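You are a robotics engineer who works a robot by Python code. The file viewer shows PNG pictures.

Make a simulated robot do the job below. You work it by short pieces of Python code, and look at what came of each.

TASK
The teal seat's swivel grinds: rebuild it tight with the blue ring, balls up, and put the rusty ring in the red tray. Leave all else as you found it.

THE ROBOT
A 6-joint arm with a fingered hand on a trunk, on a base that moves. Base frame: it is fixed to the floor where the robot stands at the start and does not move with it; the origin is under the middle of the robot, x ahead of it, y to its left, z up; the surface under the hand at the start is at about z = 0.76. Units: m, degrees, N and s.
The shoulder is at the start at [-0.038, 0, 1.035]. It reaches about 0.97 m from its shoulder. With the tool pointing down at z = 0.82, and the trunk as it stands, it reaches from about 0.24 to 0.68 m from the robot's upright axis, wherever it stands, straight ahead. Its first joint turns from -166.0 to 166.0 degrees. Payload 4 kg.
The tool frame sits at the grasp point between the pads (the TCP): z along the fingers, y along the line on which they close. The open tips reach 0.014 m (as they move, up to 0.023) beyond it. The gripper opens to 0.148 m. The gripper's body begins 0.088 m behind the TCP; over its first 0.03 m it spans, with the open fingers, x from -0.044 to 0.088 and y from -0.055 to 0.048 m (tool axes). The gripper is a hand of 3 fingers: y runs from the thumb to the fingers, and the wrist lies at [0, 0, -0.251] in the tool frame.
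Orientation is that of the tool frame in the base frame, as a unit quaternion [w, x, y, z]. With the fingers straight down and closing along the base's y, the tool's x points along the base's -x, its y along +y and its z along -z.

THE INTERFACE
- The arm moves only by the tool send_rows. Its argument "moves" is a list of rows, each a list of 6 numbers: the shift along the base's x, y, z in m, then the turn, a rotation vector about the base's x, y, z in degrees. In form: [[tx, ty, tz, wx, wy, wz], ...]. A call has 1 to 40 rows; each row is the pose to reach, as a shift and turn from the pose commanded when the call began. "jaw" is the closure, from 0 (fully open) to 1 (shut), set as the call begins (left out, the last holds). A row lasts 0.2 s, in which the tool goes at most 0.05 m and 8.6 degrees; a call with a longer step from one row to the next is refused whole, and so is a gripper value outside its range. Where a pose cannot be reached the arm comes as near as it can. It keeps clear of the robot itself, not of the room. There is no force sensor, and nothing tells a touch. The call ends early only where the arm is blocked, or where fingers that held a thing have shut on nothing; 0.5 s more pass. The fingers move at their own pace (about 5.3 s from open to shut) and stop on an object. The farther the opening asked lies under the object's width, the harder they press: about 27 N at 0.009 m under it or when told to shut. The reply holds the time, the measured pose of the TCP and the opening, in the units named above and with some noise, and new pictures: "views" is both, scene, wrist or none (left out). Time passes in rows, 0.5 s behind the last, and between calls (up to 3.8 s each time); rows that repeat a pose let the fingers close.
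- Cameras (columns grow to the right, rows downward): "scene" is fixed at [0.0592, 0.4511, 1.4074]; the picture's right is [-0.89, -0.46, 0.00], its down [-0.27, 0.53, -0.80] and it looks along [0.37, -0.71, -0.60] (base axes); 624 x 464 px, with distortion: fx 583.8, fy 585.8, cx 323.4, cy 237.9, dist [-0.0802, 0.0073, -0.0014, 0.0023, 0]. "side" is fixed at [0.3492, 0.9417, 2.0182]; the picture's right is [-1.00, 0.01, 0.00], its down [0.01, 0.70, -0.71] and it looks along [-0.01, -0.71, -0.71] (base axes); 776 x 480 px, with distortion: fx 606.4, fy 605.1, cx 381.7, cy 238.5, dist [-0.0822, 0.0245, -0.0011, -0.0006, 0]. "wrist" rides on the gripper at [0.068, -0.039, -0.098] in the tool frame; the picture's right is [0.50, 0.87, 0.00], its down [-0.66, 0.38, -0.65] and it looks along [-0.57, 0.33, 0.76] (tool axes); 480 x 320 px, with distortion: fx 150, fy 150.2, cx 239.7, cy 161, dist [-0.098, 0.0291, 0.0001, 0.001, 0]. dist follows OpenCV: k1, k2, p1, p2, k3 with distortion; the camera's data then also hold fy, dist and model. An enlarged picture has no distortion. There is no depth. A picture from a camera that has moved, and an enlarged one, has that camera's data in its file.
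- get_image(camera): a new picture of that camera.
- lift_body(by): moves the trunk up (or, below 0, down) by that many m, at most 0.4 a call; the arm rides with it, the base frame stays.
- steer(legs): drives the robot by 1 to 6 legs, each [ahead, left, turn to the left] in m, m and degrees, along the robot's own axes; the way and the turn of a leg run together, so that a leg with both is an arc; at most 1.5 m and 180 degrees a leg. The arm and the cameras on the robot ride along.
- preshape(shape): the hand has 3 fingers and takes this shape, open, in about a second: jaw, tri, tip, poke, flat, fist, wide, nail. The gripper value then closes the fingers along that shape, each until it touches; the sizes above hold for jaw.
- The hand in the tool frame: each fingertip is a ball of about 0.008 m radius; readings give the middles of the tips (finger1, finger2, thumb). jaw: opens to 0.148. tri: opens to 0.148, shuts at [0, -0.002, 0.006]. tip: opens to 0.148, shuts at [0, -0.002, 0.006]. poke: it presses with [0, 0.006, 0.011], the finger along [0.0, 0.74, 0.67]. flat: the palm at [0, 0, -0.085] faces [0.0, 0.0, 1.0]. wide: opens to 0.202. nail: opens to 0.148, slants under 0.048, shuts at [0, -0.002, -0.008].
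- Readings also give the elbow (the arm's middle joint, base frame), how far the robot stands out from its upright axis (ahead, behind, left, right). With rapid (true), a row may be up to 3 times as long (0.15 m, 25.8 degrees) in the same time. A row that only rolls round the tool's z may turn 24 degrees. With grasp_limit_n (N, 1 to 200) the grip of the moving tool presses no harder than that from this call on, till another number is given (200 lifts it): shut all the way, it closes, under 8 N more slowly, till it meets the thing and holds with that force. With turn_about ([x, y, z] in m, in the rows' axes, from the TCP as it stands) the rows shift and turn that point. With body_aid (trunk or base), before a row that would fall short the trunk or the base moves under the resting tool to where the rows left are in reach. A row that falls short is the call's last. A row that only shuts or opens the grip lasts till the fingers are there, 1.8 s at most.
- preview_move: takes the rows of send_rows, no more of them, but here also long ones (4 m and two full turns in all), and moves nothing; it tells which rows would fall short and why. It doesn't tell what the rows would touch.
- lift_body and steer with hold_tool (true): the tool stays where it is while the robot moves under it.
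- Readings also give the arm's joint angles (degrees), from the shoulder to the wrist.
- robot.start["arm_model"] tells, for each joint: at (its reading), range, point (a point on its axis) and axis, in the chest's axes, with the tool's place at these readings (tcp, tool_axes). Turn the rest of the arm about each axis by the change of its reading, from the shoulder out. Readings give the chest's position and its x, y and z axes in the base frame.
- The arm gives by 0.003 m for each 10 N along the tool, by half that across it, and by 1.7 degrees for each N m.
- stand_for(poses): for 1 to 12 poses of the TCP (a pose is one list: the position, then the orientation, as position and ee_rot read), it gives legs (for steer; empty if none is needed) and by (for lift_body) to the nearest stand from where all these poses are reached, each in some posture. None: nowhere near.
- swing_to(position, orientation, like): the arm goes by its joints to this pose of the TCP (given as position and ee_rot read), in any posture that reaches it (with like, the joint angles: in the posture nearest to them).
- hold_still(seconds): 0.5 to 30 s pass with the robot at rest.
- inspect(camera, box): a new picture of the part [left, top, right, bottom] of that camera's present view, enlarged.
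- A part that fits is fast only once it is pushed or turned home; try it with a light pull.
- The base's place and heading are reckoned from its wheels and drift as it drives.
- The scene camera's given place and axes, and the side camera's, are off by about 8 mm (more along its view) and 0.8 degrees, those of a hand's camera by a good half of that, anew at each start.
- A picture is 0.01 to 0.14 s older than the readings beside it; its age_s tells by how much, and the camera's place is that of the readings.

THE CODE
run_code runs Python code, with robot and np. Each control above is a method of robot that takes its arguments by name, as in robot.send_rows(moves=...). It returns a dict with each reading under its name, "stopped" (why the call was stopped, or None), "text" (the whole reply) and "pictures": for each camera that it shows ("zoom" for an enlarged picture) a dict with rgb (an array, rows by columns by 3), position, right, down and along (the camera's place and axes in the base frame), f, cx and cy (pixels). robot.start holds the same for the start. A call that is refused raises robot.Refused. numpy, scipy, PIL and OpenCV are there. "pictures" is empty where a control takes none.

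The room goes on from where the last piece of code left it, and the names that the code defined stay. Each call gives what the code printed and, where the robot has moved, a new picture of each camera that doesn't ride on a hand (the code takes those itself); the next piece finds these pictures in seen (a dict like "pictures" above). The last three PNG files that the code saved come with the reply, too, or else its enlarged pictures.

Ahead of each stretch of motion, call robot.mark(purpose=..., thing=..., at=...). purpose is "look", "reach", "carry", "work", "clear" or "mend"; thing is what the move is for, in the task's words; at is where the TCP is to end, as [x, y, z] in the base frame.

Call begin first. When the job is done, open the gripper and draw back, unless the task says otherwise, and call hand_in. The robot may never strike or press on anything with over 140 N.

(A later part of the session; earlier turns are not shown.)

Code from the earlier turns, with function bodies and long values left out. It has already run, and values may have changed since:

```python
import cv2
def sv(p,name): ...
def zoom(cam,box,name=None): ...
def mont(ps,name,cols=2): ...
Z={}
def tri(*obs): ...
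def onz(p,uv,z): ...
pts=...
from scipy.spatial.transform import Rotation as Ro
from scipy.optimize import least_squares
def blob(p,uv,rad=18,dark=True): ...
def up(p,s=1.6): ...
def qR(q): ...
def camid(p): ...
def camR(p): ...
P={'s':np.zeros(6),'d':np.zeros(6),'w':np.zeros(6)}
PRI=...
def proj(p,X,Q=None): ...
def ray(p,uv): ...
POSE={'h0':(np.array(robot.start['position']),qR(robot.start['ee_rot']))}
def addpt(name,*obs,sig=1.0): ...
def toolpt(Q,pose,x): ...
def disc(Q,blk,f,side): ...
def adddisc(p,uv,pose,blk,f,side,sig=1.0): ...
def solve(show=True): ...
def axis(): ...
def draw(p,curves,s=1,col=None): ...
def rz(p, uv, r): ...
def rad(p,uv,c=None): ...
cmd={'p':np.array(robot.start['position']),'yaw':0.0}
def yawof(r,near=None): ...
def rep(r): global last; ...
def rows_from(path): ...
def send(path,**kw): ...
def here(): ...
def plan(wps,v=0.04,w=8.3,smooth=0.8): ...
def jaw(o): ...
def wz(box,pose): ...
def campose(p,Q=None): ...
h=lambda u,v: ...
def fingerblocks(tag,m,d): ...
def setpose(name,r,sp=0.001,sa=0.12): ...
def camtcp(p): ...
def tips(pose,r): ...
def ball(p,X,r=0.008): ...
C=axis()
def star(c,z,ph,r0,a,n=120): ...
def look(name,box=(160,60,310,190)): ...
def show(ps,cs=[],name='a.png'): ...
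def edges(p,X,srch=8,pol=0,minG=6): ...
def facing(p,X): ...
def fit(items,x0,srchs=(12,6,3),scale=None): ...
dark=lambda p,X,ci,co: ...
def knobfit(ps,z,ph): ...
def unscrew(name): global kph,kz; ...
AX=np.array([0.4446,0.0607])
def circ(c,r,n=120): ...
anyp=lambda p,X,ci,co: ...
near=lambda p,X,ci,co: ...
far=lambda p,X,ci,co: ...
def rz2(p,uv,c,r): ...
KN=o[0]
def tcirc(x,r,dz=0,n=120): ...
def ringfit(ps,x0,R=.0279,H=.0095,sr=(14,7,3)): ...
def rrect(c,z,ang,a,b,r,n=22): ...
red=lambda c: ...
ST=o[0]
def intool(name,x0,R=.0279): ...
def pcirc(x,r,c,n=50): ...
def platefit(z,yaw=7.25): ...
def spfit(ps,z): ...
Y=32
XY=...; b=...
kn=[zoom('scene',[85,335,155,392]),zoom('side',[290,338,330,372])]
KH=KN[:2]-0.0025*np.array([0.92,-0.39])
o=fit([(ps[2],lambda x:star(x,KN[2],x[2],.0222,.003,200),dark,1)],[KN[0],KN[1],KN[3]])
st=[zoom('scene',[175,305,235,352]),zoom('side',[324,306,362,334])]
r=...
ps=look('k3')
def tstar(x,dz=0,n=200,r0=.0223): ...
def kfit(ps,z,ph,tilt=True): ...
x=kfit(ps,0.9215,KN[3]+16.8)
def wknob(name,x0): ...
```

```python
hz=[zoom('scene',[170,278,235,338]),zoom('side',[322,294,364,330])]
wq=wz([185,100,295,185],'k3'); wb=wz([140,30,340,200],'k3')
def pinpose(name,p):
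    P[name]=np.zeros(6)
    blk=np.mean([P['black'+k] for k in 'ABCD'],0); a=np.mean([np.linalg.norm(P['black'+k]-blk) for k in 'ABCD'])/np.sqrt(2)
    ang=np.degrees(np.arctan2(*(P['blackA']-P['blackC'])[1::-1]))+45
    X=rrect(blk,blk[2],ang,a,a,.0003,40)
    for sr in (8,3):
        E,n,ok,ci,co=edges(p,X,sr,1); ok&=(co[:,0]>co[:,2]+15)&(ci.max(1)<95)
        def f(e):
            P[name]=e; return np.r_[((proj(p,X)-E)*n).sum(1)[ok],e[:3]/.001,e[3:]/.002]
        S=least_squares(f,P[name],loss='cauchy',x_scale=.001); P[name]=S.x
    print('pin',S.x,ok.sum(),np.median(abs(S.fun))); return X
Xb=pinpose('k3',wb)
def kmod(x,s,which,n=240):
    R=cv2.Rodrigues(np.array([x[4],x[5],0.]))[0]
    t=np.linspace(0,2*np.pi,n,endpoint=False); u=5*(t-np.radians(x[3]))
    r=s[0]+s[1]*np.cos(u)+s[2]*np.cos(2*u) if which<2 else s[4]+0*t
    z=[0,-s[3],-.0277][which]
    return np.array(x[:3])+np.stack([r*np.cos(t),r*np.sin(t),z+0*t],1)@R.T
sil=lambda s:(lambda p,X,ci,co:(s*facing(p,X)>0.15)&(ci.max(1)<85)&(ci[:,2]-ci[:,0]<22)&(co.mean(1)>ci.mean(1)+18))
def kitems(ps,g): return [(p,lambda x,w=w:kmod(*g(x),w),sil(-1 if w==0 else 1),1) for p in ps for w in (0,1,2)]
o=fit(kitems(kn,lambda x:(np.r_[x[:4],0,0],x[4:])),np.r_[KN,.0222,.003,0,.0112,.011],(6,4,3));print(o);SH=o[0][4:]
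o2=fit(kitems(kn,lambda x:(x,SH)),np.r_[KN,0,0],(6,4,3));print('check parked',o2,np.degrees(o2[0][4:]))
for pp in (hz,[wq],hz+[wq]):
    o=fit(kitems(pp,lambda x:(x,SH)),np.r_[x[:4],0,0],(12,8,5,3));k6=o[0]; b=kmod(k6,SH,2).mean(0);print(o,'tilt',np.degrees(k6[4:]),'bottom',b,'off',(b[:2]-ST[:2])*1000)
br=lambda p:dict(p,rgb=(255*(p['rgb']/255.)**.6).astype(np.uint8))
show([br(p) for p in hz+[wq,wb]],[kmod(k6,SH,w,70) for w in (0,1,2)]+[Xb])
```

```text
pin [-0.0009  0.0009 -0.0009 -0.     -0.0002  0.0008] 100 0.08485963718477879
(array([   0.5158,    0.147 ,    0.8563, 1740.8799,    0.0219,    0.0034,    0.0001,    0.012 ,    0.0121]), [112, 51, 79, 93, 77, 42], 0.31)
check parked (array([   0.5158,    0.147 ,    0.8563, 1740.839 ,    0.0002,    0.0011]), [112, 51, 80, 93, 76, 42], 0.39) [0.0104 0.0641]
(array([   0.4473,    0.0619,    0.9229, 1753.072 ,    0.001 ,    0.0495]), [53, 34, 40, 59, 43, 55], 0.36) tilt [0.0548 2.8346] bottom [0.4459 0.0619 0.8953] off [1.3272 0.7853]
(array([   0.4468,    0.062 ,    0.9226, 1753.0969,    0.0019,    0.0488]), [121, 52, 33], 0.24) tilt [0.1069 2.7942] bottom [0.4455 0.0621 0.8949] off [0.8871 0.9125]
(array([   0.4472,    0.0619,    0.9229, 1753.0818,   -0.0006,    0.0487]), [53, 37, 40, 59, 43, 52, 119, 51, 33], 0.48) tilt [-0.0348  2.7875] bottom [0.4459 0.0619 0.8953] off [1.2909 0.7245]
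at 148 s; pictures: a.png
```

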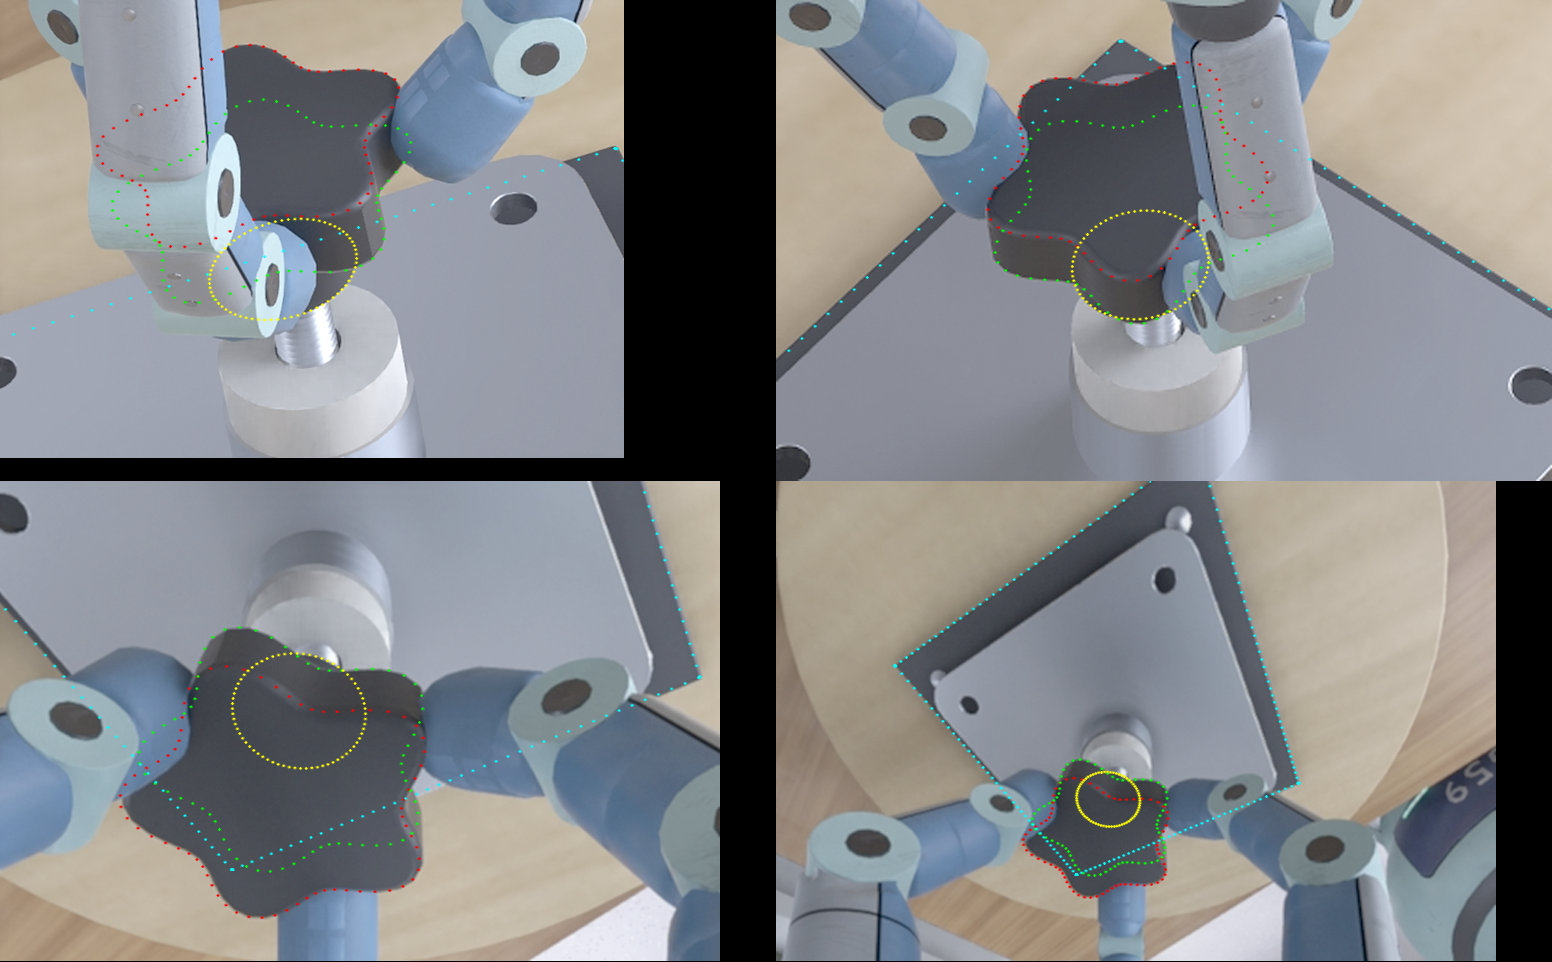

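```python
TILT=np.array([0.0,-2.8,0.0])
Rt_=Ro.from_rotvec(np.radians(TILT)).as_matrix()
tcp=np.array(last['position'])+P['k3'][:3]
tgt=np.array([ST[0],ST[1],0.8922])
sh=tgt+Rt_@(tcp-b)-tcp; print(sh)
rows=[[float(v) for v in np.r_[sh[:2]*a,sh[2]*c,TILT*a]] for a,c in ((.5,.2),(1,.6),(1,1))]
r=robot.send_rows(moves=rows); cmd['p']=cmd['p']+sh; rep(r)
def k6fit(x0,name=None):
    hz=[zoom('scene',[168,280,237,344]),zoom('side',[321,295,365,333])]; pp=list(hz)
    if name:
        setpose(name,last); del PRI[name]; wb=wz([140,30,340,200],name); pinpose(name,wb); pp.append(wz([185,100,295,185],name))
    o=fit(kitems(pp,lambda x:(x,SH)),x0,(14,8,5,3));k=o[0]; b=kmod(k,SH,2).mean(0)
    print('knob top',k[:3],'ph %.1f'%k[3],'tilt',np.degrees(k[4:]),'bottom z %.4f'%b[2],'off',(b[:2]-ST[:2])*1000,o[1:])
    show([br(p) for p in pp],[kmod(k,SH,w,70) for w in (0,1,2)]+[P[j] for j in pts]); return k,b
k6,b=k6fit(np.r_[ST[:2],0.92,k6[3],0,0],'k4')
```

```text
[-0.0026 -0.0007 -0.0034]
t 149.4 stop None pos [0.4387, 0.0609, 0.9197] err mm [-0.3  0.4  0.6] yaw 83.84 (cmd 84.00) tilt [ 2.66 -0.22] open 0.0404
   tips r [0.0236 0.0223 0.0292] z [0.0056 0.0048 0.0066] j [-5.3, 0.0, 0.0, 126.3, -2.3, 40.6, -167.0] chest [0.0285, 0.0293, 1.0412]
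pin [-0.0006 -0.0007  0.0001 -0.0001 -0.0005  0.0013] 93 0.04621521817201982
knob top [0.4456 0.0614 0.9201] ph 1752.9 tilt [-0.003  -0.1599] bottom z 0.8924 off [1.1    0.2913] ([54, 33, 33, 63, 43, 51, 119, 53, 34], 0.45)
at 149 s; pictures: scene, side, a.png
```

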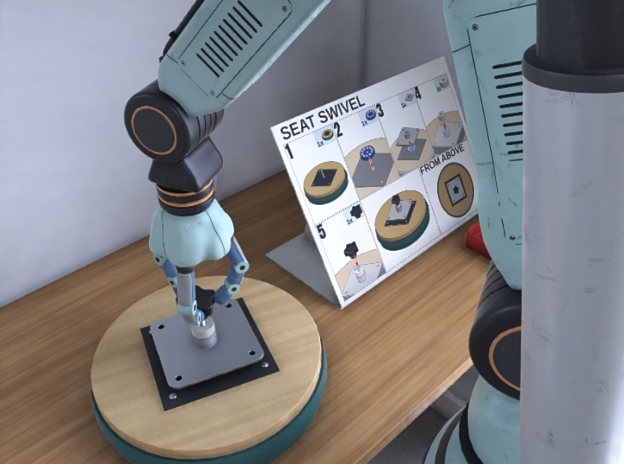

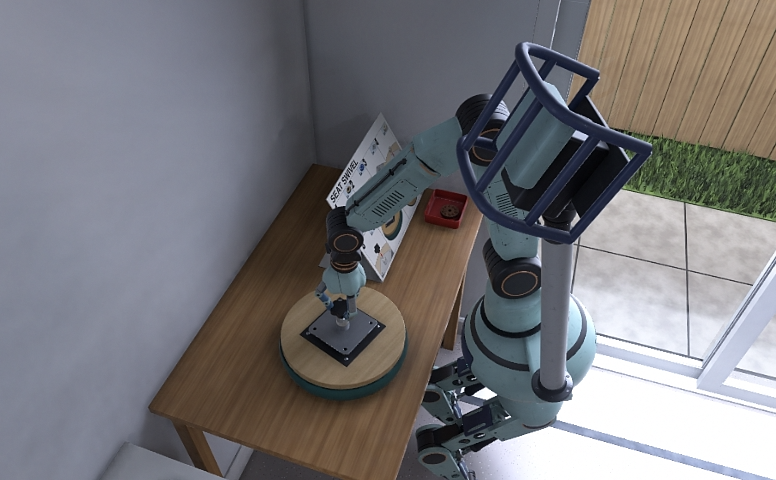

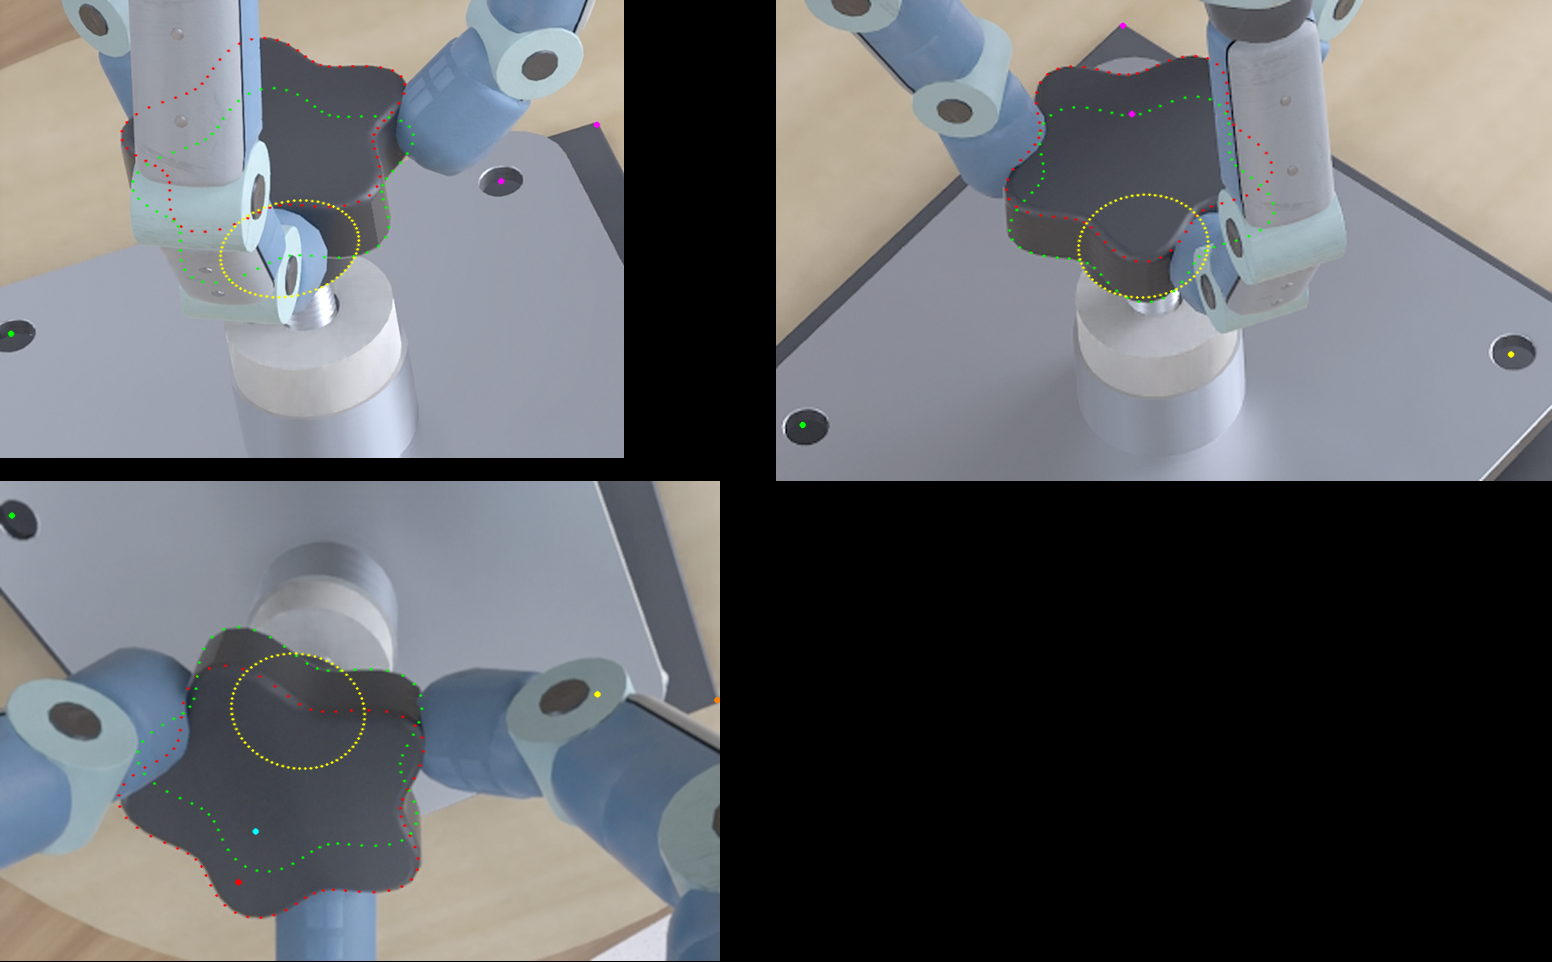

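```python
XY=cmd['p'][:2]+[-0.0008,-0.0003]; z=cmd['p'][2]; Y=84
r=send([np.r_[XY,z-.0005,Y],np.r_[XY,z-.003,Y],np.r_[XY,z-.006,Y],np.r_[XY,z-.0088,Y]])
k6,b=k6fit(np.r_[ST[:2],0.9125,k6[3],0,0],'k5')
print('tcp',np.array(last['position'])+P['k5'][:3],cmd['p'])
```

```text
t 150.5 stop None pos [0.4385, 0.0602, 0.9114] err mm [0.3 0.  1.1] yaw 83.84 (cmd 84.00) tilt [ 2.66 -0.22] open 0.0402
   tips r [0.0236 0.0223 0.0292] z [0.0056 0.0048 0.0066] j [-5.3, 0.8, 0.0, 126.8, -2.4, 39.2, -166.9] chest [0.0283, 0.0292, 1.0411]
pin [-0.0015 -0.0002 -0.0001 -0.0009 -0.0007  0.0018] 103 0.21499077697412283
knob top [0.4445 0.0611 0.9118] ph 1752.8 tilt [-0.0864  0.0575] bottom z 0.8841 off [-0.064  -0.0866] ([54, 31, 32, 52, 42, 48, 118, 53, 34], 0.46)
tcp [0.437  0.06   0.9113] [0.4382 0.0602 0.9103]
at 151 s; pictures: scene, side, a.png
```

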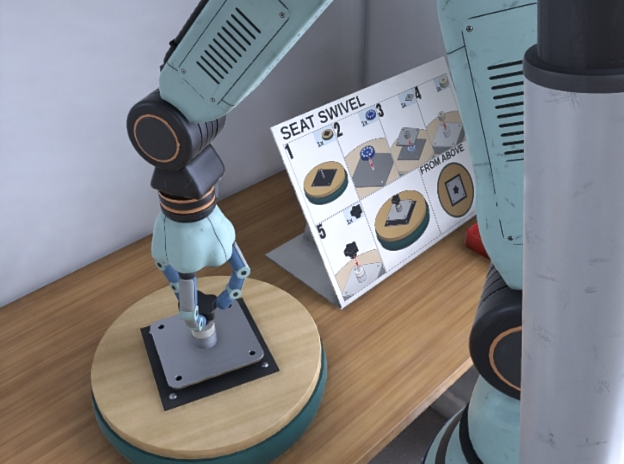

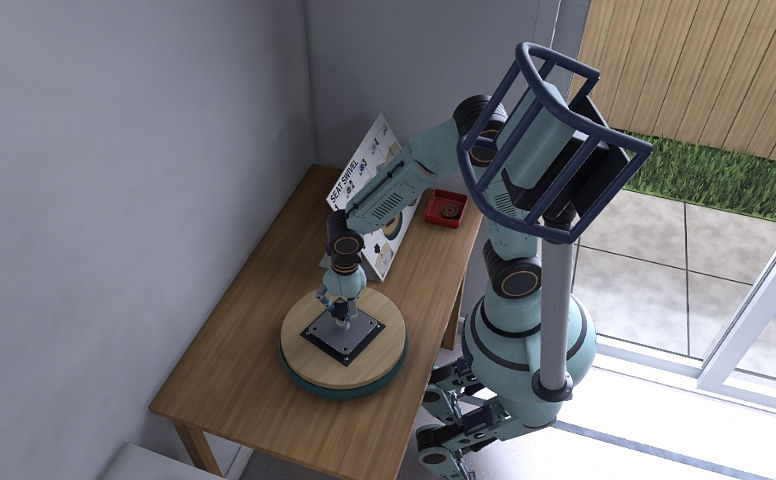

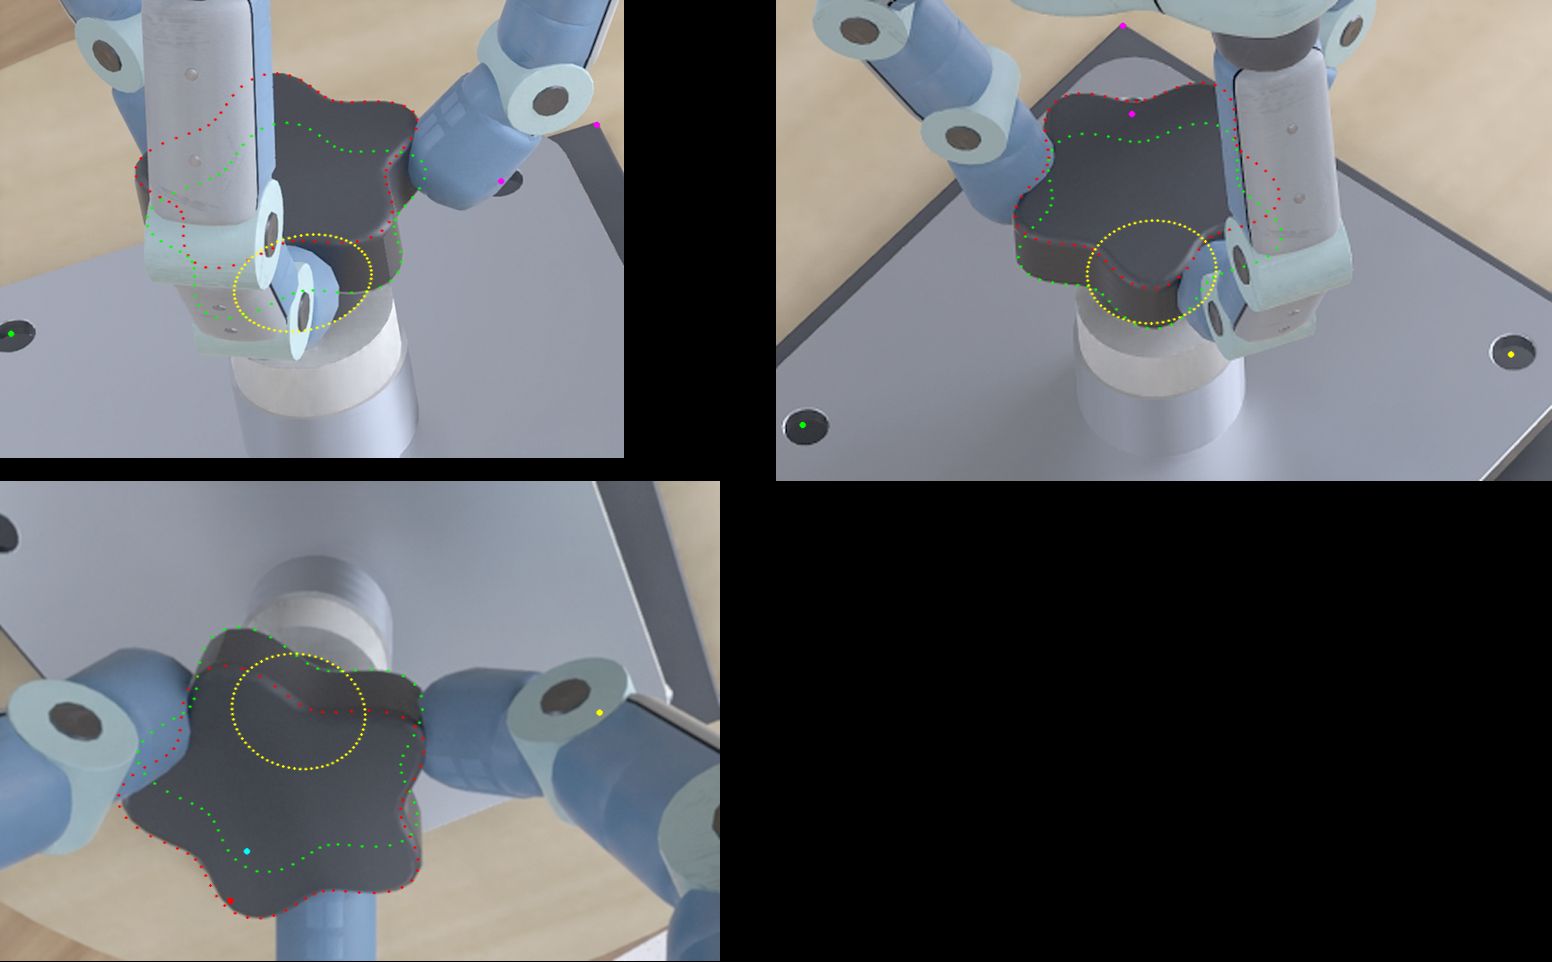

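```python
cax=cmd['p'][:2]+[0.0068,0.0009]
def spin(total,n,press,drop):
    v=cmd['p'][:2]-cax; out=[]
    for i in range(1,n+1):
        th=total*i/n; c,s=np.cos(np.radians(th)),np.sin(np.radians(th))
        out.append(np.r_[cax+[c*v[0]-s*v[1],s*v[0]+c*v[1]],cmd['p'][2]-press*min(1,i/2)-drop*i/n,cmd['yaw']+th])
    return out
robot.mark(purpose='work',thing='star knob (screw on)',at=[float(v) for v in spin(-330,1,.003,.0014)[0][:3]])
print(robot.preview_move(moves=rows_from(spin(-330,40,.0015,.0014)))['text'])
try: r=send(spin(-330,24,.0015,.0014))
except robot.Refused as e:
    print('refused',e); r=send(spin(-330,39,.0015,.0014))
k6,b=k6fit(np.r_[ST[:2],0.9104,k6[3]-330,0,0],'k6')
```

```text
every row is in reach
fingertips at the last pose, as now bent (base frame): [[0.438, 0.033, 0.903], [0.422, 0.071, 0.903], [0.467, 0.069, 0.904]]
t 155.9 stop None pos [0.4392, 0.0563, 0.91] err mm [-0.3 -0.6  2.6] yaw -246.17 (cmd -246.00) tilt [2.46 1.26] open 0.0405
   tips r [0.0236 0.0215 0.0311] z [0.0056 0.0045 0.0056] j [-3.6, 1.1, 0.0, 126.8, 0.6, 38.9, 159.3] chest [0.0282, 0.0293, 1.0412]
pin [-0.0008  0.     -0.0005 -0.0002  0.     -0.0011] 114 0.24852558937900332
knob top [0.4444 0.0611 0.9105] ph 1423.8 tilt [-0.0388 -0.3131] bottom z 0.8828 off [-0.0256 -0.0266] ([68, 38, 66, 71, 38, 59, 102, 53, 36], 0.49)
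at 156 s; pictures: scene, side, a.png
```

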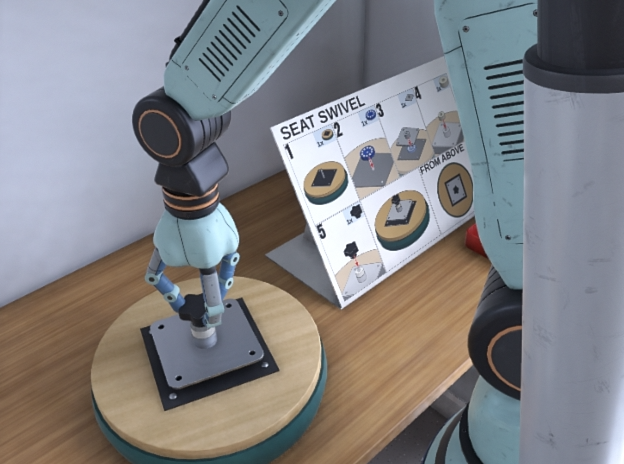

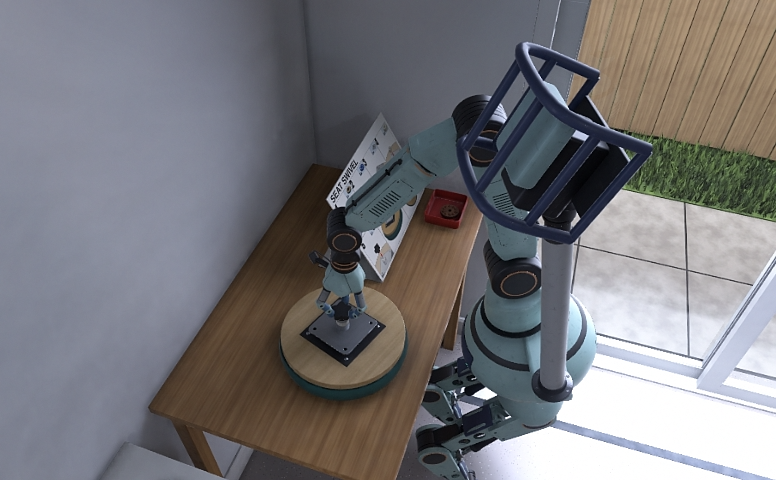

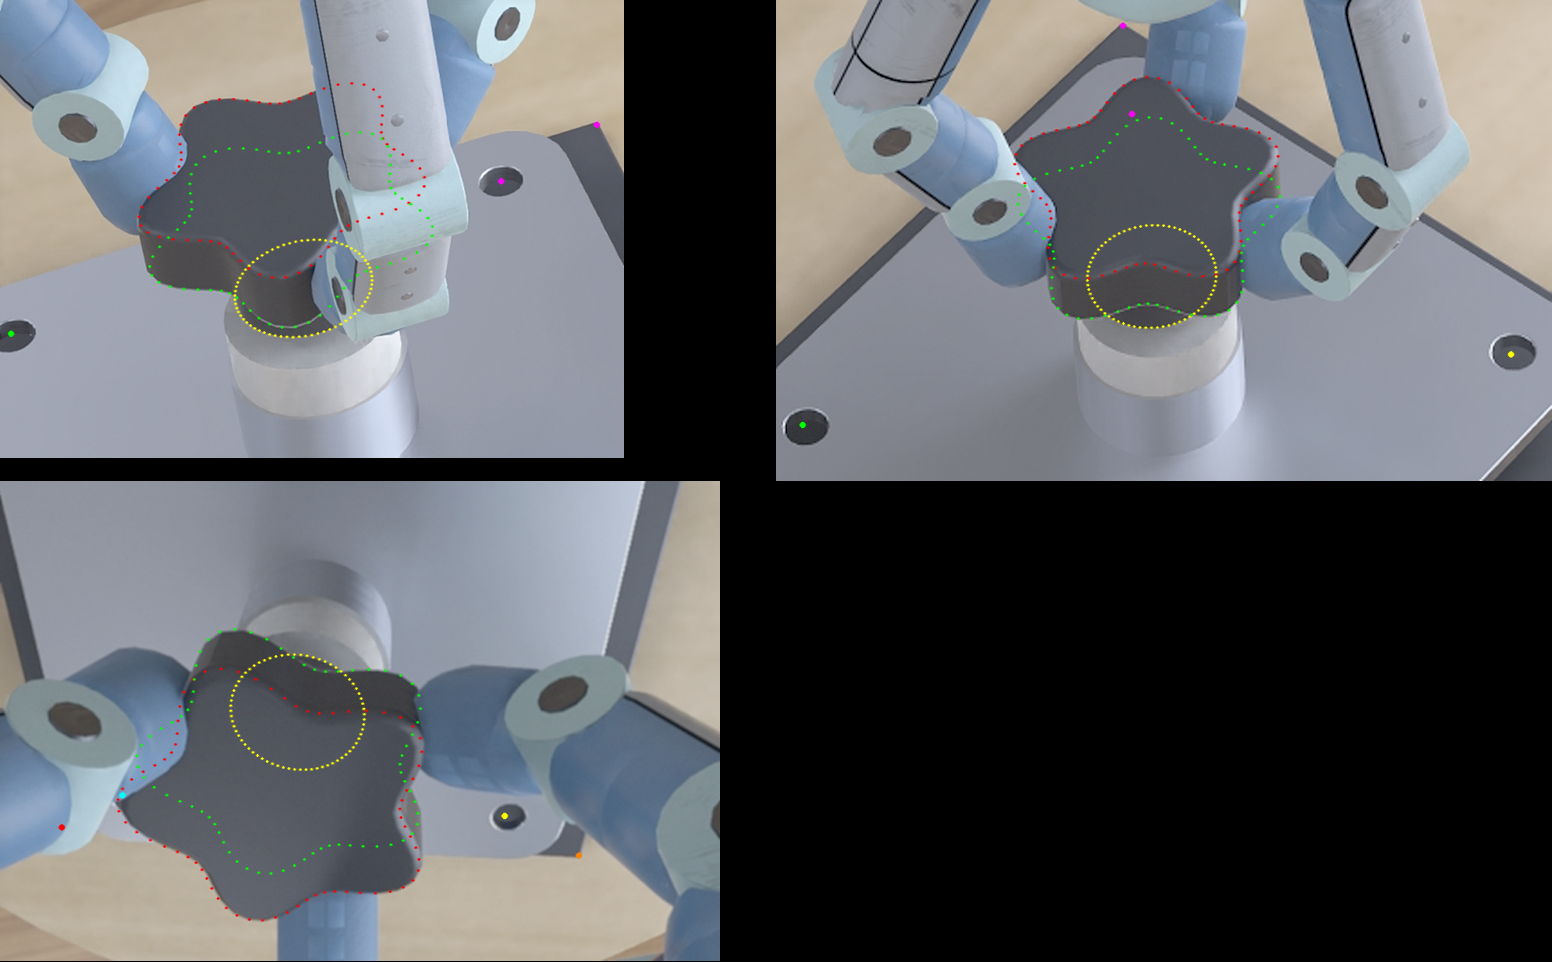

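```python
o=fit(kitems([Z['s_knob'],Z['d_knob']],lambda x:(x,SH)),np.r_[ST[:2],.906,88,0,0],(8,5,3));print('as found',o);KZ0=o[0][2]
kz,kph=k6[2],k6[3]
robot.mark(purpose='work',thing='star knob (screw down)',at=[AX[0],AX[1],kz-0.002])
ut=Ro.from_rotvec([0,0,np.radians(-330)]).apply(-TILT); sh=np.array([AX[0],AX[1],kz-0.0003])-cmd['p']
r=robot.send_rows(moves=[[0.]*6,[float(v) for v in np.r_[sh,ut]]],jaw=jaw(0.065)); cmd['p']=cmd['p']+sh; rep(r)
def screw(name,amount=None,force=20,w=23):
    global kz,kph,k6
    y0=85.5-(85.5-(kph+6))%24
    z=kz-0.0003
    robot.mark(purpose='work',thing='star knob (screw down)',at=[AX[0],AX[1],z-0.0014])
    pre=[here()] if last['opening']<0.055 else []
    r=send(pre+plan([[AX[0],AX[1],z,y0]],w=23),jaw=jaw(0.065)); assert not r['stopped']
    r=send([here()],jaw=1,grasp_limit_n=force); assert not r['stopped'] and 0.038<r['opening']<0.048
    y1=-252.5 if amount is None else max(-252.5,y0-amount); d=y0-y1
    r=send(plan([[AX[0],AX[1],z-0.0015*d/360-0.0003,y1]],w=w))
    ez=kz-0.0015*d/360; print('expected',ez,kph-d)
    k6,b=k6fit(np.r_[ST[:2],ez,kph-d,0,0],name); kz,kph=k6[2],k6[3]; print('left mm',(kz-KZ0)*1000,'deg',(kz-KZ0)/.0015*360)
screw('k7')
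```

```text
as found (array([ 0.4447,  0.0611,  0.9057, 88.1925, -0.0024, -0.0017]), [104, 63, 84, 93, 84, 74], 0.28)
t 157.6 stop None pos [0.4448, 0.0601, 0.911] err mm [ 0.2 -0.6  0.8] yaw -246.01 (cmd -246.00) tilt [-0.19 -0.29] open 0.0643
   tips r [0.0411 0.0395 0.0406] z [0.0059 0.0064 0.0061] j [-5.0, 3.0, 0.0, 123.5, -1.7, 43.1, 162.3] chest [0.0285, 0.0293, 1.0412]
t 161.0 stop None pos [0.4448, 0.0606, 0.9106] err mm [ 0.2 -0.1  0.4] yaw 61.75 (cmd 61.84) tilt [-0.22  0.14] open 0.0643
   tips r [0.0411 0.0395 0.0406] z [0.0059 0.0064 0.0061] j [-4.8, 3.1, 0.0, 123.5, -1.0, 43.0, -146.3] chest [0.0284, 0.0292, 1.0411]
t 163.0 stop None pos [0.4443, 0.0606, 0.9108] err mm [-0.3 -0.1  0.6] yaw 61.75 (cmd 61.84) tilt [-0.16  0.04] open 0.0439
   tips r [0.0278 0.0241 0.0294] z [0.0051 0.0048 0.0048] j [-4.8, 3.1, 0.0, 123.6, -1.1, 42.9, -146.0] chest [0.0285, 0.0292, 1.0411]
t 166.6 stop None pos [0.4462, 0.058, 0.9094] err mm [ 1.6 -2.7  0.9] yaw -252.59 (cmd -252.50) tilt [-0.07 -0.09] open 0.0434
   tips r [0.0286 0.0242 0.0294] z [0.0058 0.0054 0.0048] j [-4.9, 3.3, 0.0, 123.6, -1.6, 42.6, 168.7] chest [0.0289, 0.0291, 1.0412]
expected 0.9091405637135141 1109.5
pin [-0.0017  0.0012  0.0001  0.0001 -0.0003 -0.0021] 113 0.22062563413035308
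knob top [0.4445 0.0612 0.9092] ph 1108.0 tilt [ 0.1526 -0.1548] bottom z 0.8815 off [-0.0395  0.1023] ([58, 67, 21, 86, 47, 59, 121, 69, 5], 0.54)
left mm 3.546962064733261 deg 851.2708955359826
at 167 s; pictures: scene, side, a.png
```

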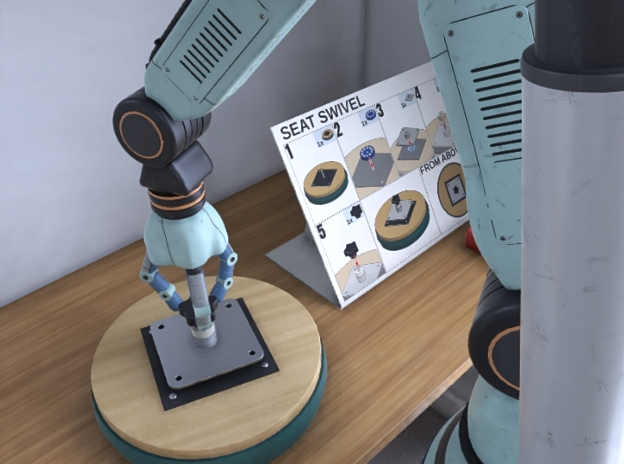

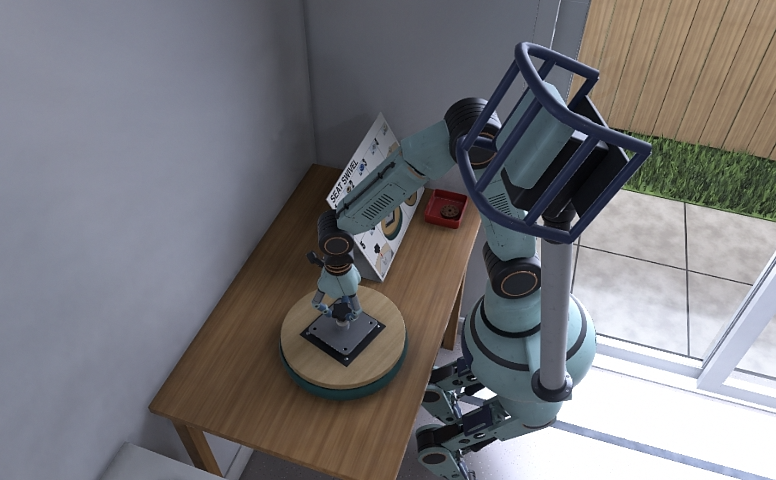

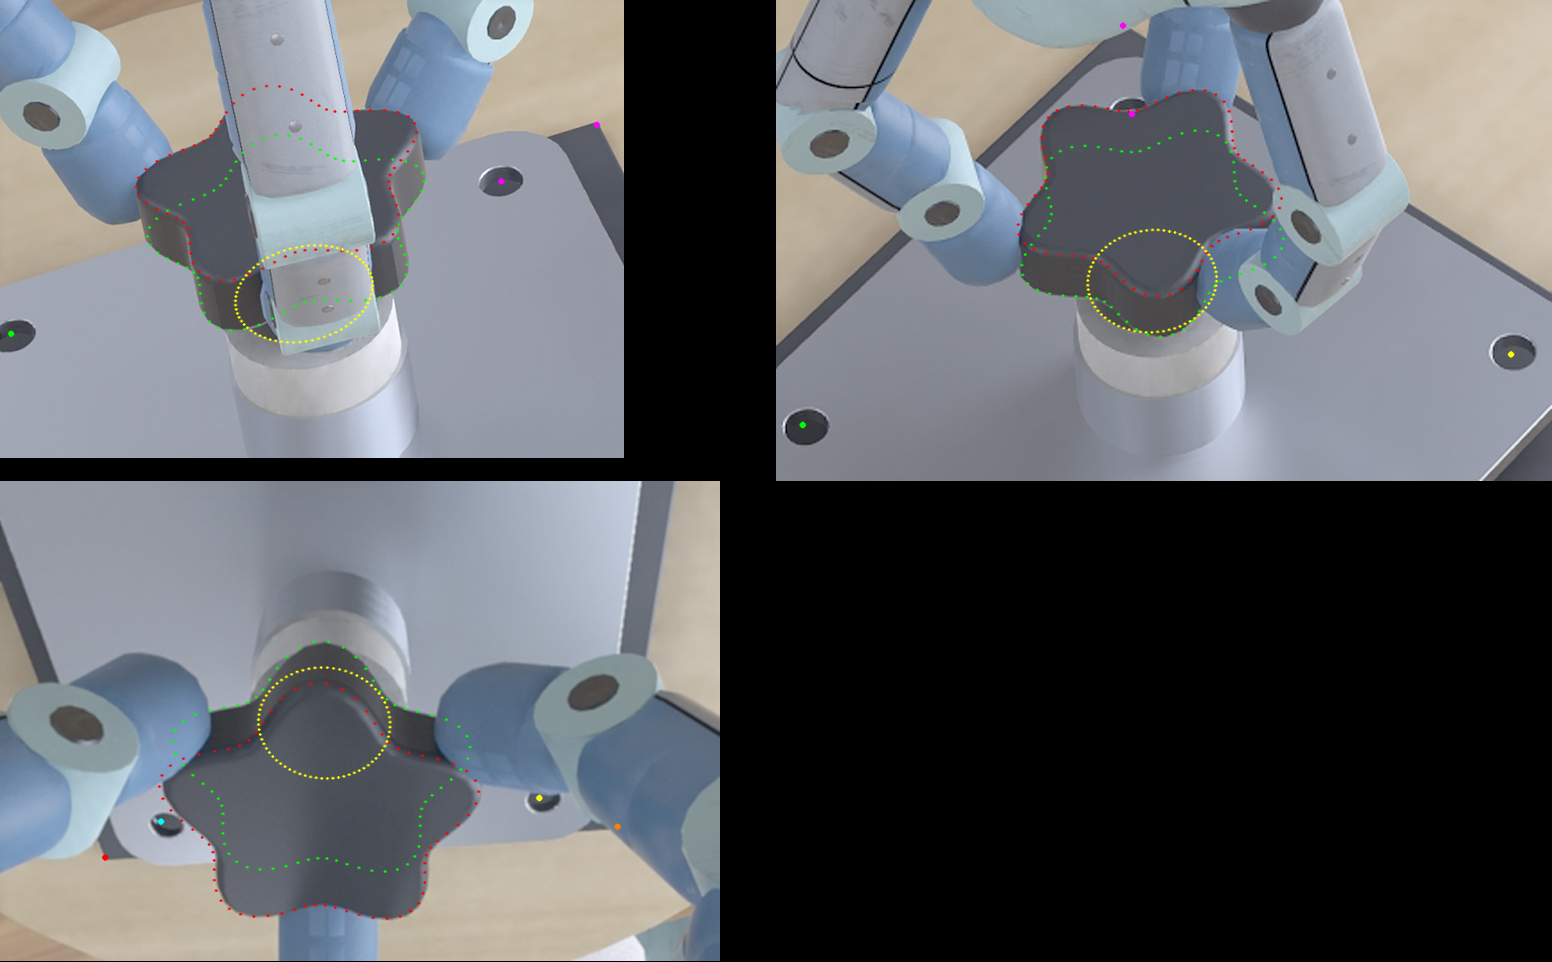

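```python
screw('k8')
assert kz-KZ0>0.0018
screw('k9')
```

```text
t 171.5 stop None pos [0.4445, 0.0613, 0.9086] err mm [-0.1  0.6 -0.3] yaw 82.30 (cmd 81.99) tilt [-0.11 -0.4 ] open 0.0661
   tips r [0.0405 0.0404 0.0397] z [0.0064 0.006  0.0059] j [-5.2, 3.3, 0.0, 123.7, -1.9, 42.7, -165.7] chest [0.0285, 0.0293, 1.0412]
t 173.4 stop None pos [0.4435, 0.0602, 0.9087] err mm [-1.1 -0.5 -0.2] yaw 82.13 (cmd 81.99) tilt [-0.26 -0.23] open 0.0405
   tips r [0.0283 0.0281 0.0249] z [0.005  0.0053 0.0057] j [-5.2, 3.3, 0.0, 123.7, -1.9, 42.6, -165.5] chest [0.0285, 0.0293, 1.0411]
t 177.2 stop None pos [0.4432, 0.0595, 0.9081] err mm [-1.4 -1.2  0.9] yaw -252.91 (cmd -252.50) tilt [ 0.05 -0.32] open 0.0403
   tips r [0.0278 0.0293 0.0249] z [0.0052 0.005  0.0057] j [-5.0, 3.3, 0.0, 124.0, -1.8, 42.1, 169.2] chest [0.0283, 0.0293, 1.0411]
expected 0.9078263911917923 773.5
pin [-0.0006  0.0005 -0.0008 -0.0001 -0.0007 -0.0003] 108 0.23331883690887853
knob top [0.4445 0.0612 0.9079] ph 772.3 tilt [-0.1176 -0.0674] bottom z 0.8802 off [-0.0956  0.0408] ([71, 51, 31, 86, 49, 58, 109, 51, 35], 0.45)
left mm 2.2103883900551624 deg 530.493213613239
t 182.0 stop None pos [0.4444, 0.0601, 0.9086] err mm [-0.2 -0.6  1. ] yaw 82.46 (cmd 82.32) tilt [-0.23  0.26] open 0.0659
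   tips r [0.041  0.0409 0.041 ] z [0.0057 0.0064 0.0056] j [-4.9, 3.4, 0.0, 123.7, -1.3, 42.5, -166.6] chest [0.0286, 0.0293, 1.0412]
t 183.9 stop None pos [0.4451, 0.0605, 0.9076] err mm [ 0.5 -0.2  0. ] yaw 82.13 (cmd 82.32) tilt [-0.16  0.01] open 0.0438
   tips r [0.0229 0.0293 0.03  ] z [0.0051 0.0055 0.005 ] j [-4.9, 3.5, 0.0, 123.7, -1.3, 42.4, -166.3] chest [0.0286, 0.0293, 1.0411]
t 188.3 stop None pos [0.4447, 0.0602, 0.9059] err mm [ 0.1 -0.5  0. ] yaw -252.59 (cmd -252.50) tilt [-0.07 -0.09] open 0.0436
   tips r [0.0229 0.0294 0.03  ] z [0.0051 0.0049 0.005 ] j [-4.9, 3.5, 0.0, 123.8, -1.3, 42.2, 168.5] chest [0.0289, 0.0294, 1.0412]
expected 0.9064884306725025 437.5
pin [-0.0009  0.0006  0.0005  0.0003  0.0003 -0.0005] 114 0.21874976236931193
knob top [0.4444 0.0612 0.9065] ph 439.5 tilt [-0.0161 -0.3566] bottom z 0.8789 off [-0.008   0.0807] ([51, 56, 20, 94, 55, 64, 110, 46, 17], 0.47)
left mm 0.8764175711369893 deg 210.34021707287744
at 188 s; pictures: scene, side, a.png
```

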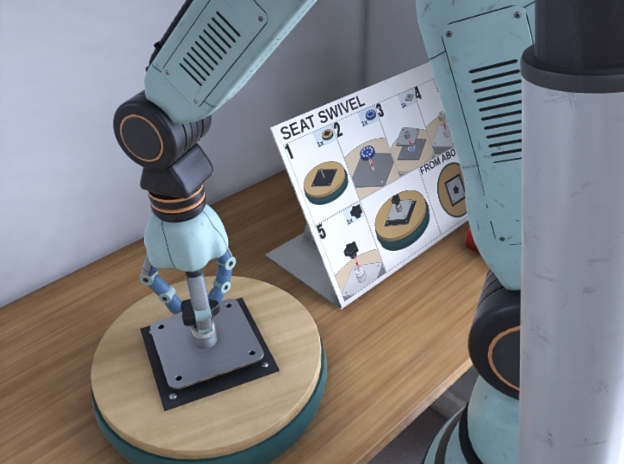

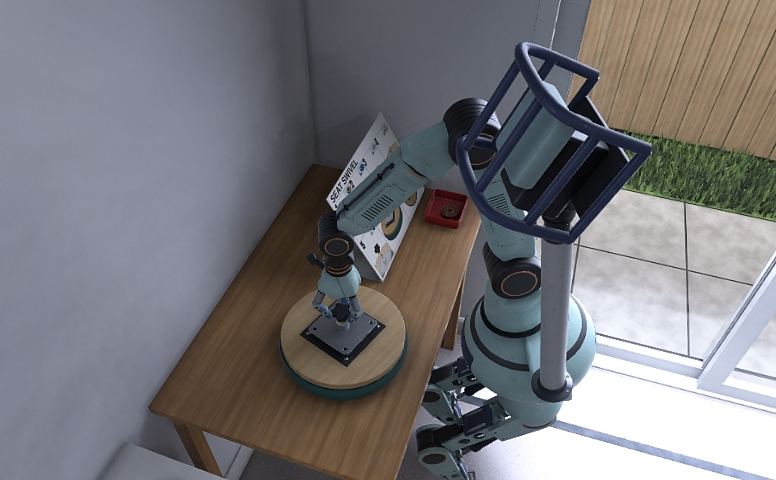

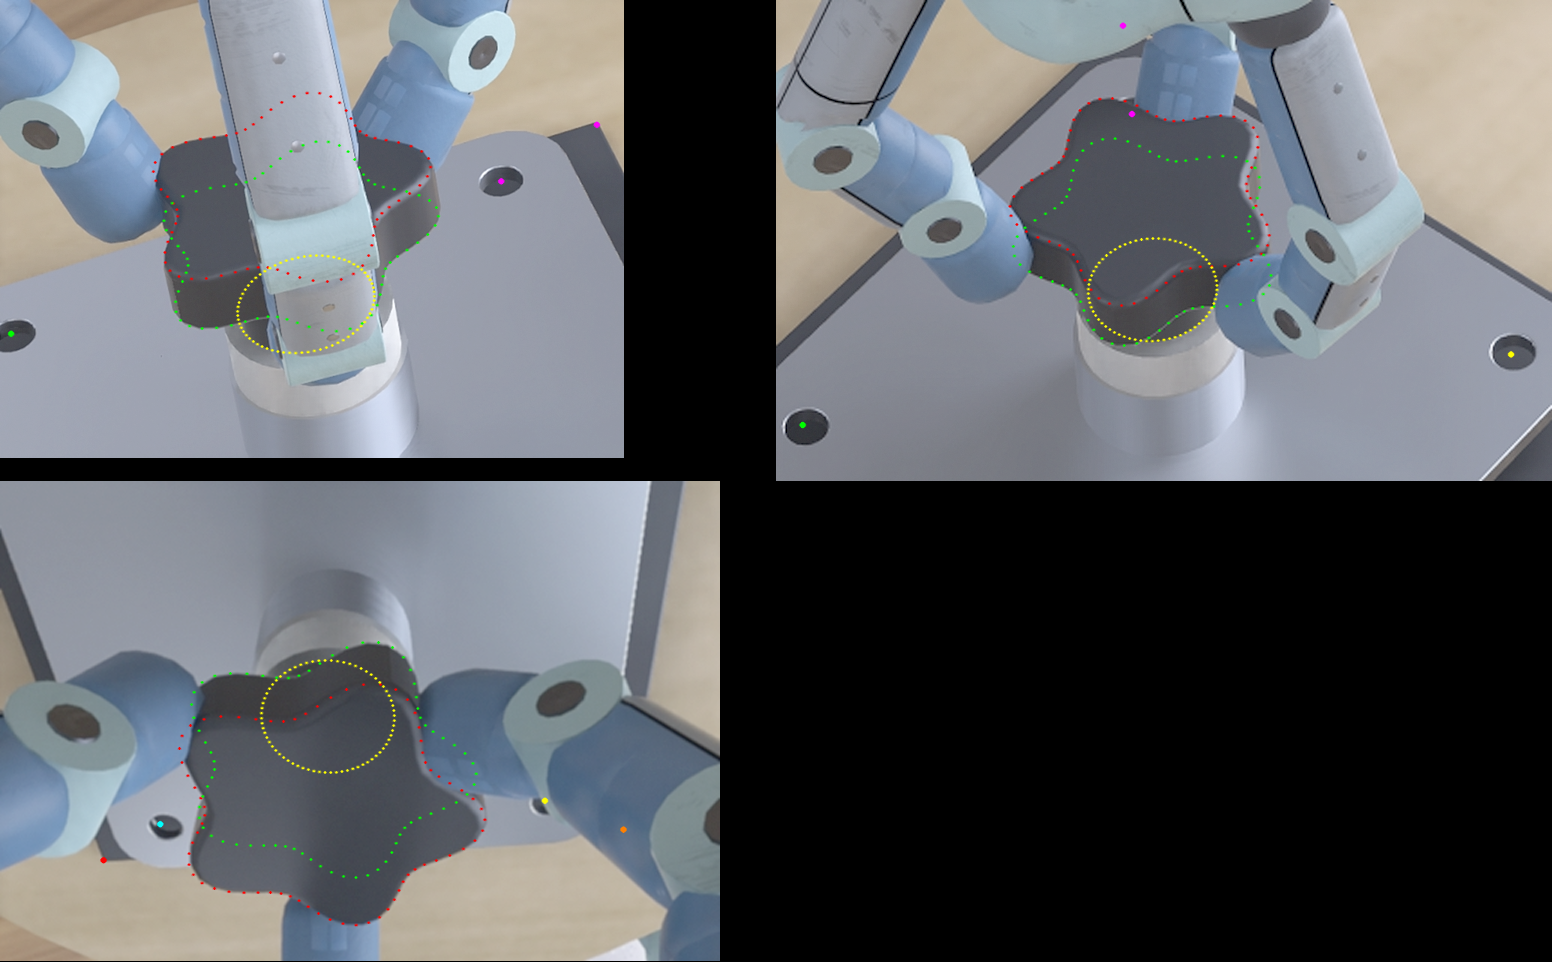

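```python
BL=np.mean([P['black'+k] for k in 'ABCD'],0); BA=np.mean([np.linalg.norm(P['black'+k]-BL) for k in 'ABCD'])/np.sqrt(2); BANG=np.degrees(np.arctan2(*(P['blackA']-P['blackC'])[1::-1]))+45
wood=lambda p,X,ci,co:(co[:,0]>co[:,2]+15)&(ci.max(1)<95)
def seatfit(pp=None):
    pp=pp or [zoom('scene',[130,270,290,420]),zoom('side',[290,290,395,370])]; best=None
    for da in (0,-4,-8,-12,-16):
        o=fit([(p,lambda x:rrect(x,BL[2],x[2],BA,BA,.0003,40),wood,1) for p in pp],[BL[0],BL[1],BANG+da])
        if best is None or sum(o[1])>sum(best[1]): best=o
    return best[0]
S0=seatfit([Z['s_plate'],Z['d_plate']]); print('seat',seatfit()-S0)
def state():
    s=seatfit()-S0; lag=yawof(last)-cmd['yaw']; slip=(kph-cmd['yaw'])-REL
    print('   >> lag %.2f slip %.2f seat'%(lag,slip),s,'left mm %.2f'%((kz-KZ0)*1000)); return lag,slip,s[2]
ph0=kph; y0=85.5-(85.5-(kph+6))%24; REL=ph0-y0
screw('k10',135,force=200,w=20)
lag,slip,sy=state()
def step(d):
    global kz,kph,k6
    send(plan([[AX[0],AX[1],cmd['p'][2]-0.0015*d/360,cmd['yaw']-d]],w=8,smooth=0.05))
    k6,b=k6fit(np.r_[ST[:2],kz,kph-d*.7,0,0]); kz,kph=k6[2],k6[3]; return state()
for i in range(8):
    if lag>0.6 or abs(slip)>3.5 or abs(sy)>0.3 or last['stopped']: break
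    lag,slip,sy=step(15)
```

```text
seat [0.0003 0.0003 0.0883]
t 193.5 stop None pos [0.444, 0.0591, 0.9075] err mm [-0.6 -1.6  1.3] yaw 61.59 (cmd 61.54) tilt [-0.24 -0.27] open 0.064
   tips r [0.0403 0.0406 0.0403] z [0.0063 0.0061 0.0062] j [-5.0, 3.7, 0.0, 123.7, -1.8, 42.4, -145.3] chest [0.0285, 0.0293, 1.0412]
t 195.2 stop None pos [0.445, 0.06, 0.9058] err mm [ 0.4 -0.7 -0.4] yaw 61.59 (cmd 61.54) tilt [-0.24 -0.27] open 0.0393
   tips r [0.0292 0.03   0.0238] z [0.0042 0.0049 0.0059] j [-5.0, 3.7, 0.0, 123.7, -1.7, 42.3, -145.4] chest [0.0286, 0.0293, 1.0412]
t 197.4 stop None pos [0.4446, 0.0621, 0.9057] err mm [0.  1.4 0.3] yaw -73.58 (cmd -73.46) tilt [0.09 0.5 ] open 0.0392
   tips r [0.0297 0.0302 0.023 ] z [0.0052 0.005  0.0052] j [-4.7, 3.5, 0.0, 124.1, -0.7, 41.5, -11.3] chest [0.0284, 0.0296, 1.0412]
expected 0.9059870454235249 304.543357450076
pin [ 0.     -0.0007 -0.0009  0.0003  0.0005  0.0016] 109 0.2124894341762077
knob top [0.4449 0.0607 0.9054] ph 305.1 tilt [0.1188 0.0936] bottom z 0.8777 off [ 0.2885 -0.3811] ([91, 39, 84, 47, 32, 54, 113, 51, 39], 0.47)
left mm -0.297578805713794 deg -71.41891337131057
   >> lag -0.12 slip 0.53 seat [0.0002 0.0003 0.0572] left mm -0.30
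t 198.1 stop None pos [0.4451, 0.062, 0.9057] err mm [0.5 1.3 0.4] yaw -88.70 (cmd -88.46) tilt [0.24 0.41] open 0.039
   tips r [0.0287 0.0302 0.023 ] z [0.0049 0.005  0.0052] j [-4.6, 3.5, 0.0, 124.2, -0.6, 41.4, 3.7] chest [0.0288, 0.0311, 1.04]
knob top [0.4446 0.061  0.9057] ph 290.3 tilt [-0.0055 -0.0781] bottom z 0.8780 off [ 0.0609 -0.1138] ([106, 26, 89, 70, 43, 57], 0.28)
   >> lag -0.25 slip 0.80 seat [0.0003 0.0003 0.0558] left mm 0.05
t 198.8 stop None pos [0.447, 0.0616, 0.9053] err mm [2.4 0.9 0. ] yaw -103.65 (cmd -103.46) tilt [0.06 0.48] open 0.039
   tips r [0.0287 0.0302 0.0245] z [0.0049 0.005  0.0054] j [-4.8, 3.6, 0.0, 124.0, -0.9, 41.6, 19.0] chest [0.0289, 0.0308, 1.04]
knob top [0.4446 0.0611 0.9057] ph 275.7 tilt [ 0.0141 -0.1135] bottom z 0.8780 off [ 0.1046 -0.0507] ([102, 35, 68, 61, 54, 55], 0.26)
   >> lag -0.19 slip 1.13 seat [0.0003 0.0003 0.0905] left mm 0.01
t 199.6 stop None pos [0.4473, 0.0614, 0.9053] err mm [2.7 0.7 0.1] yaw -118.56 (cmd -118.46) tilt [0.34 0.33] open 0.0391
   tips r [0.0287 0.0302 0.0245] z [0.0049 0.005  0.0054] j [-4.8, 3.5, 0.0, 124.2, -0.8, 41.3, 33.9] chest [0.0289, 0.0308, 1.04]
knob top [0.4446 0.0611 0.9056] ph 260.9 tilt [ 0.0274 -0.3376] bottom z 0.8779 off [ 0.1966 -0.0826] ([74, 57, 45, 76, 44, 55], 0.39)
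   >> lag -0.11 slip 1.33 seat [0.0003 0.0003 0.0714] left mm -0.10
t 200.4 stop None pos [0.4472, 0.0613, 0.9052] err mm [2.6 0.6 0.1] yaw -133.08 (cmd -133.46) tilt [0.32 0.14] open 0.0394
   tips r [0.0287 0.0302 0.0245] z [0.0049 0.005  0.0054] j [-4.9, 3.6, 0.0, 124.2, -1.2, 41.4, 48.8] chest [0.0291, 0.0289, 1.0392]
knob top [0.4446 0.0611 0.9056] ph 247.1 tilt [-0.0129 -0.0337] bottom z 0.8779 off [ 0.0527 -0.0898] ([61, 70, 17, 85, 42, 45], 0.28)
   >> lag 0.38 slip 2.56 seat [0.0003 0.0003 0.0932] left mm -0.12
t 201.2 stop None pos [0.4447, 0.0615, 0.9043] err mm [ 0.1  0.8 -0.8] yaw -147.73 (cmd -148.46) tilt [0.55 0.16] open 0.0394
   tips r [0.0293 0.0286 0.0245] z [0.0057 0.0047 0.0054] j [-4.9, 3.4, 0.0, 124.4, -1.2, 41.1, 63.4] chest [0.0292, 0.0288, 1.0392]
knob top [0.4446 0.0611 0.9056] ph 234.7 tilt [-0.0149 -0.0842] bottom z 0.8779 off [ 0.063  -0.0874] ([58, 53, 33, 60, 55, 35], 0.29)
   >> lag 0.73 slip 5.11 seat [0.0003 0.0003 0.0871] left mm -0.12
at 201 s; pictures: scene, side, a.png
```

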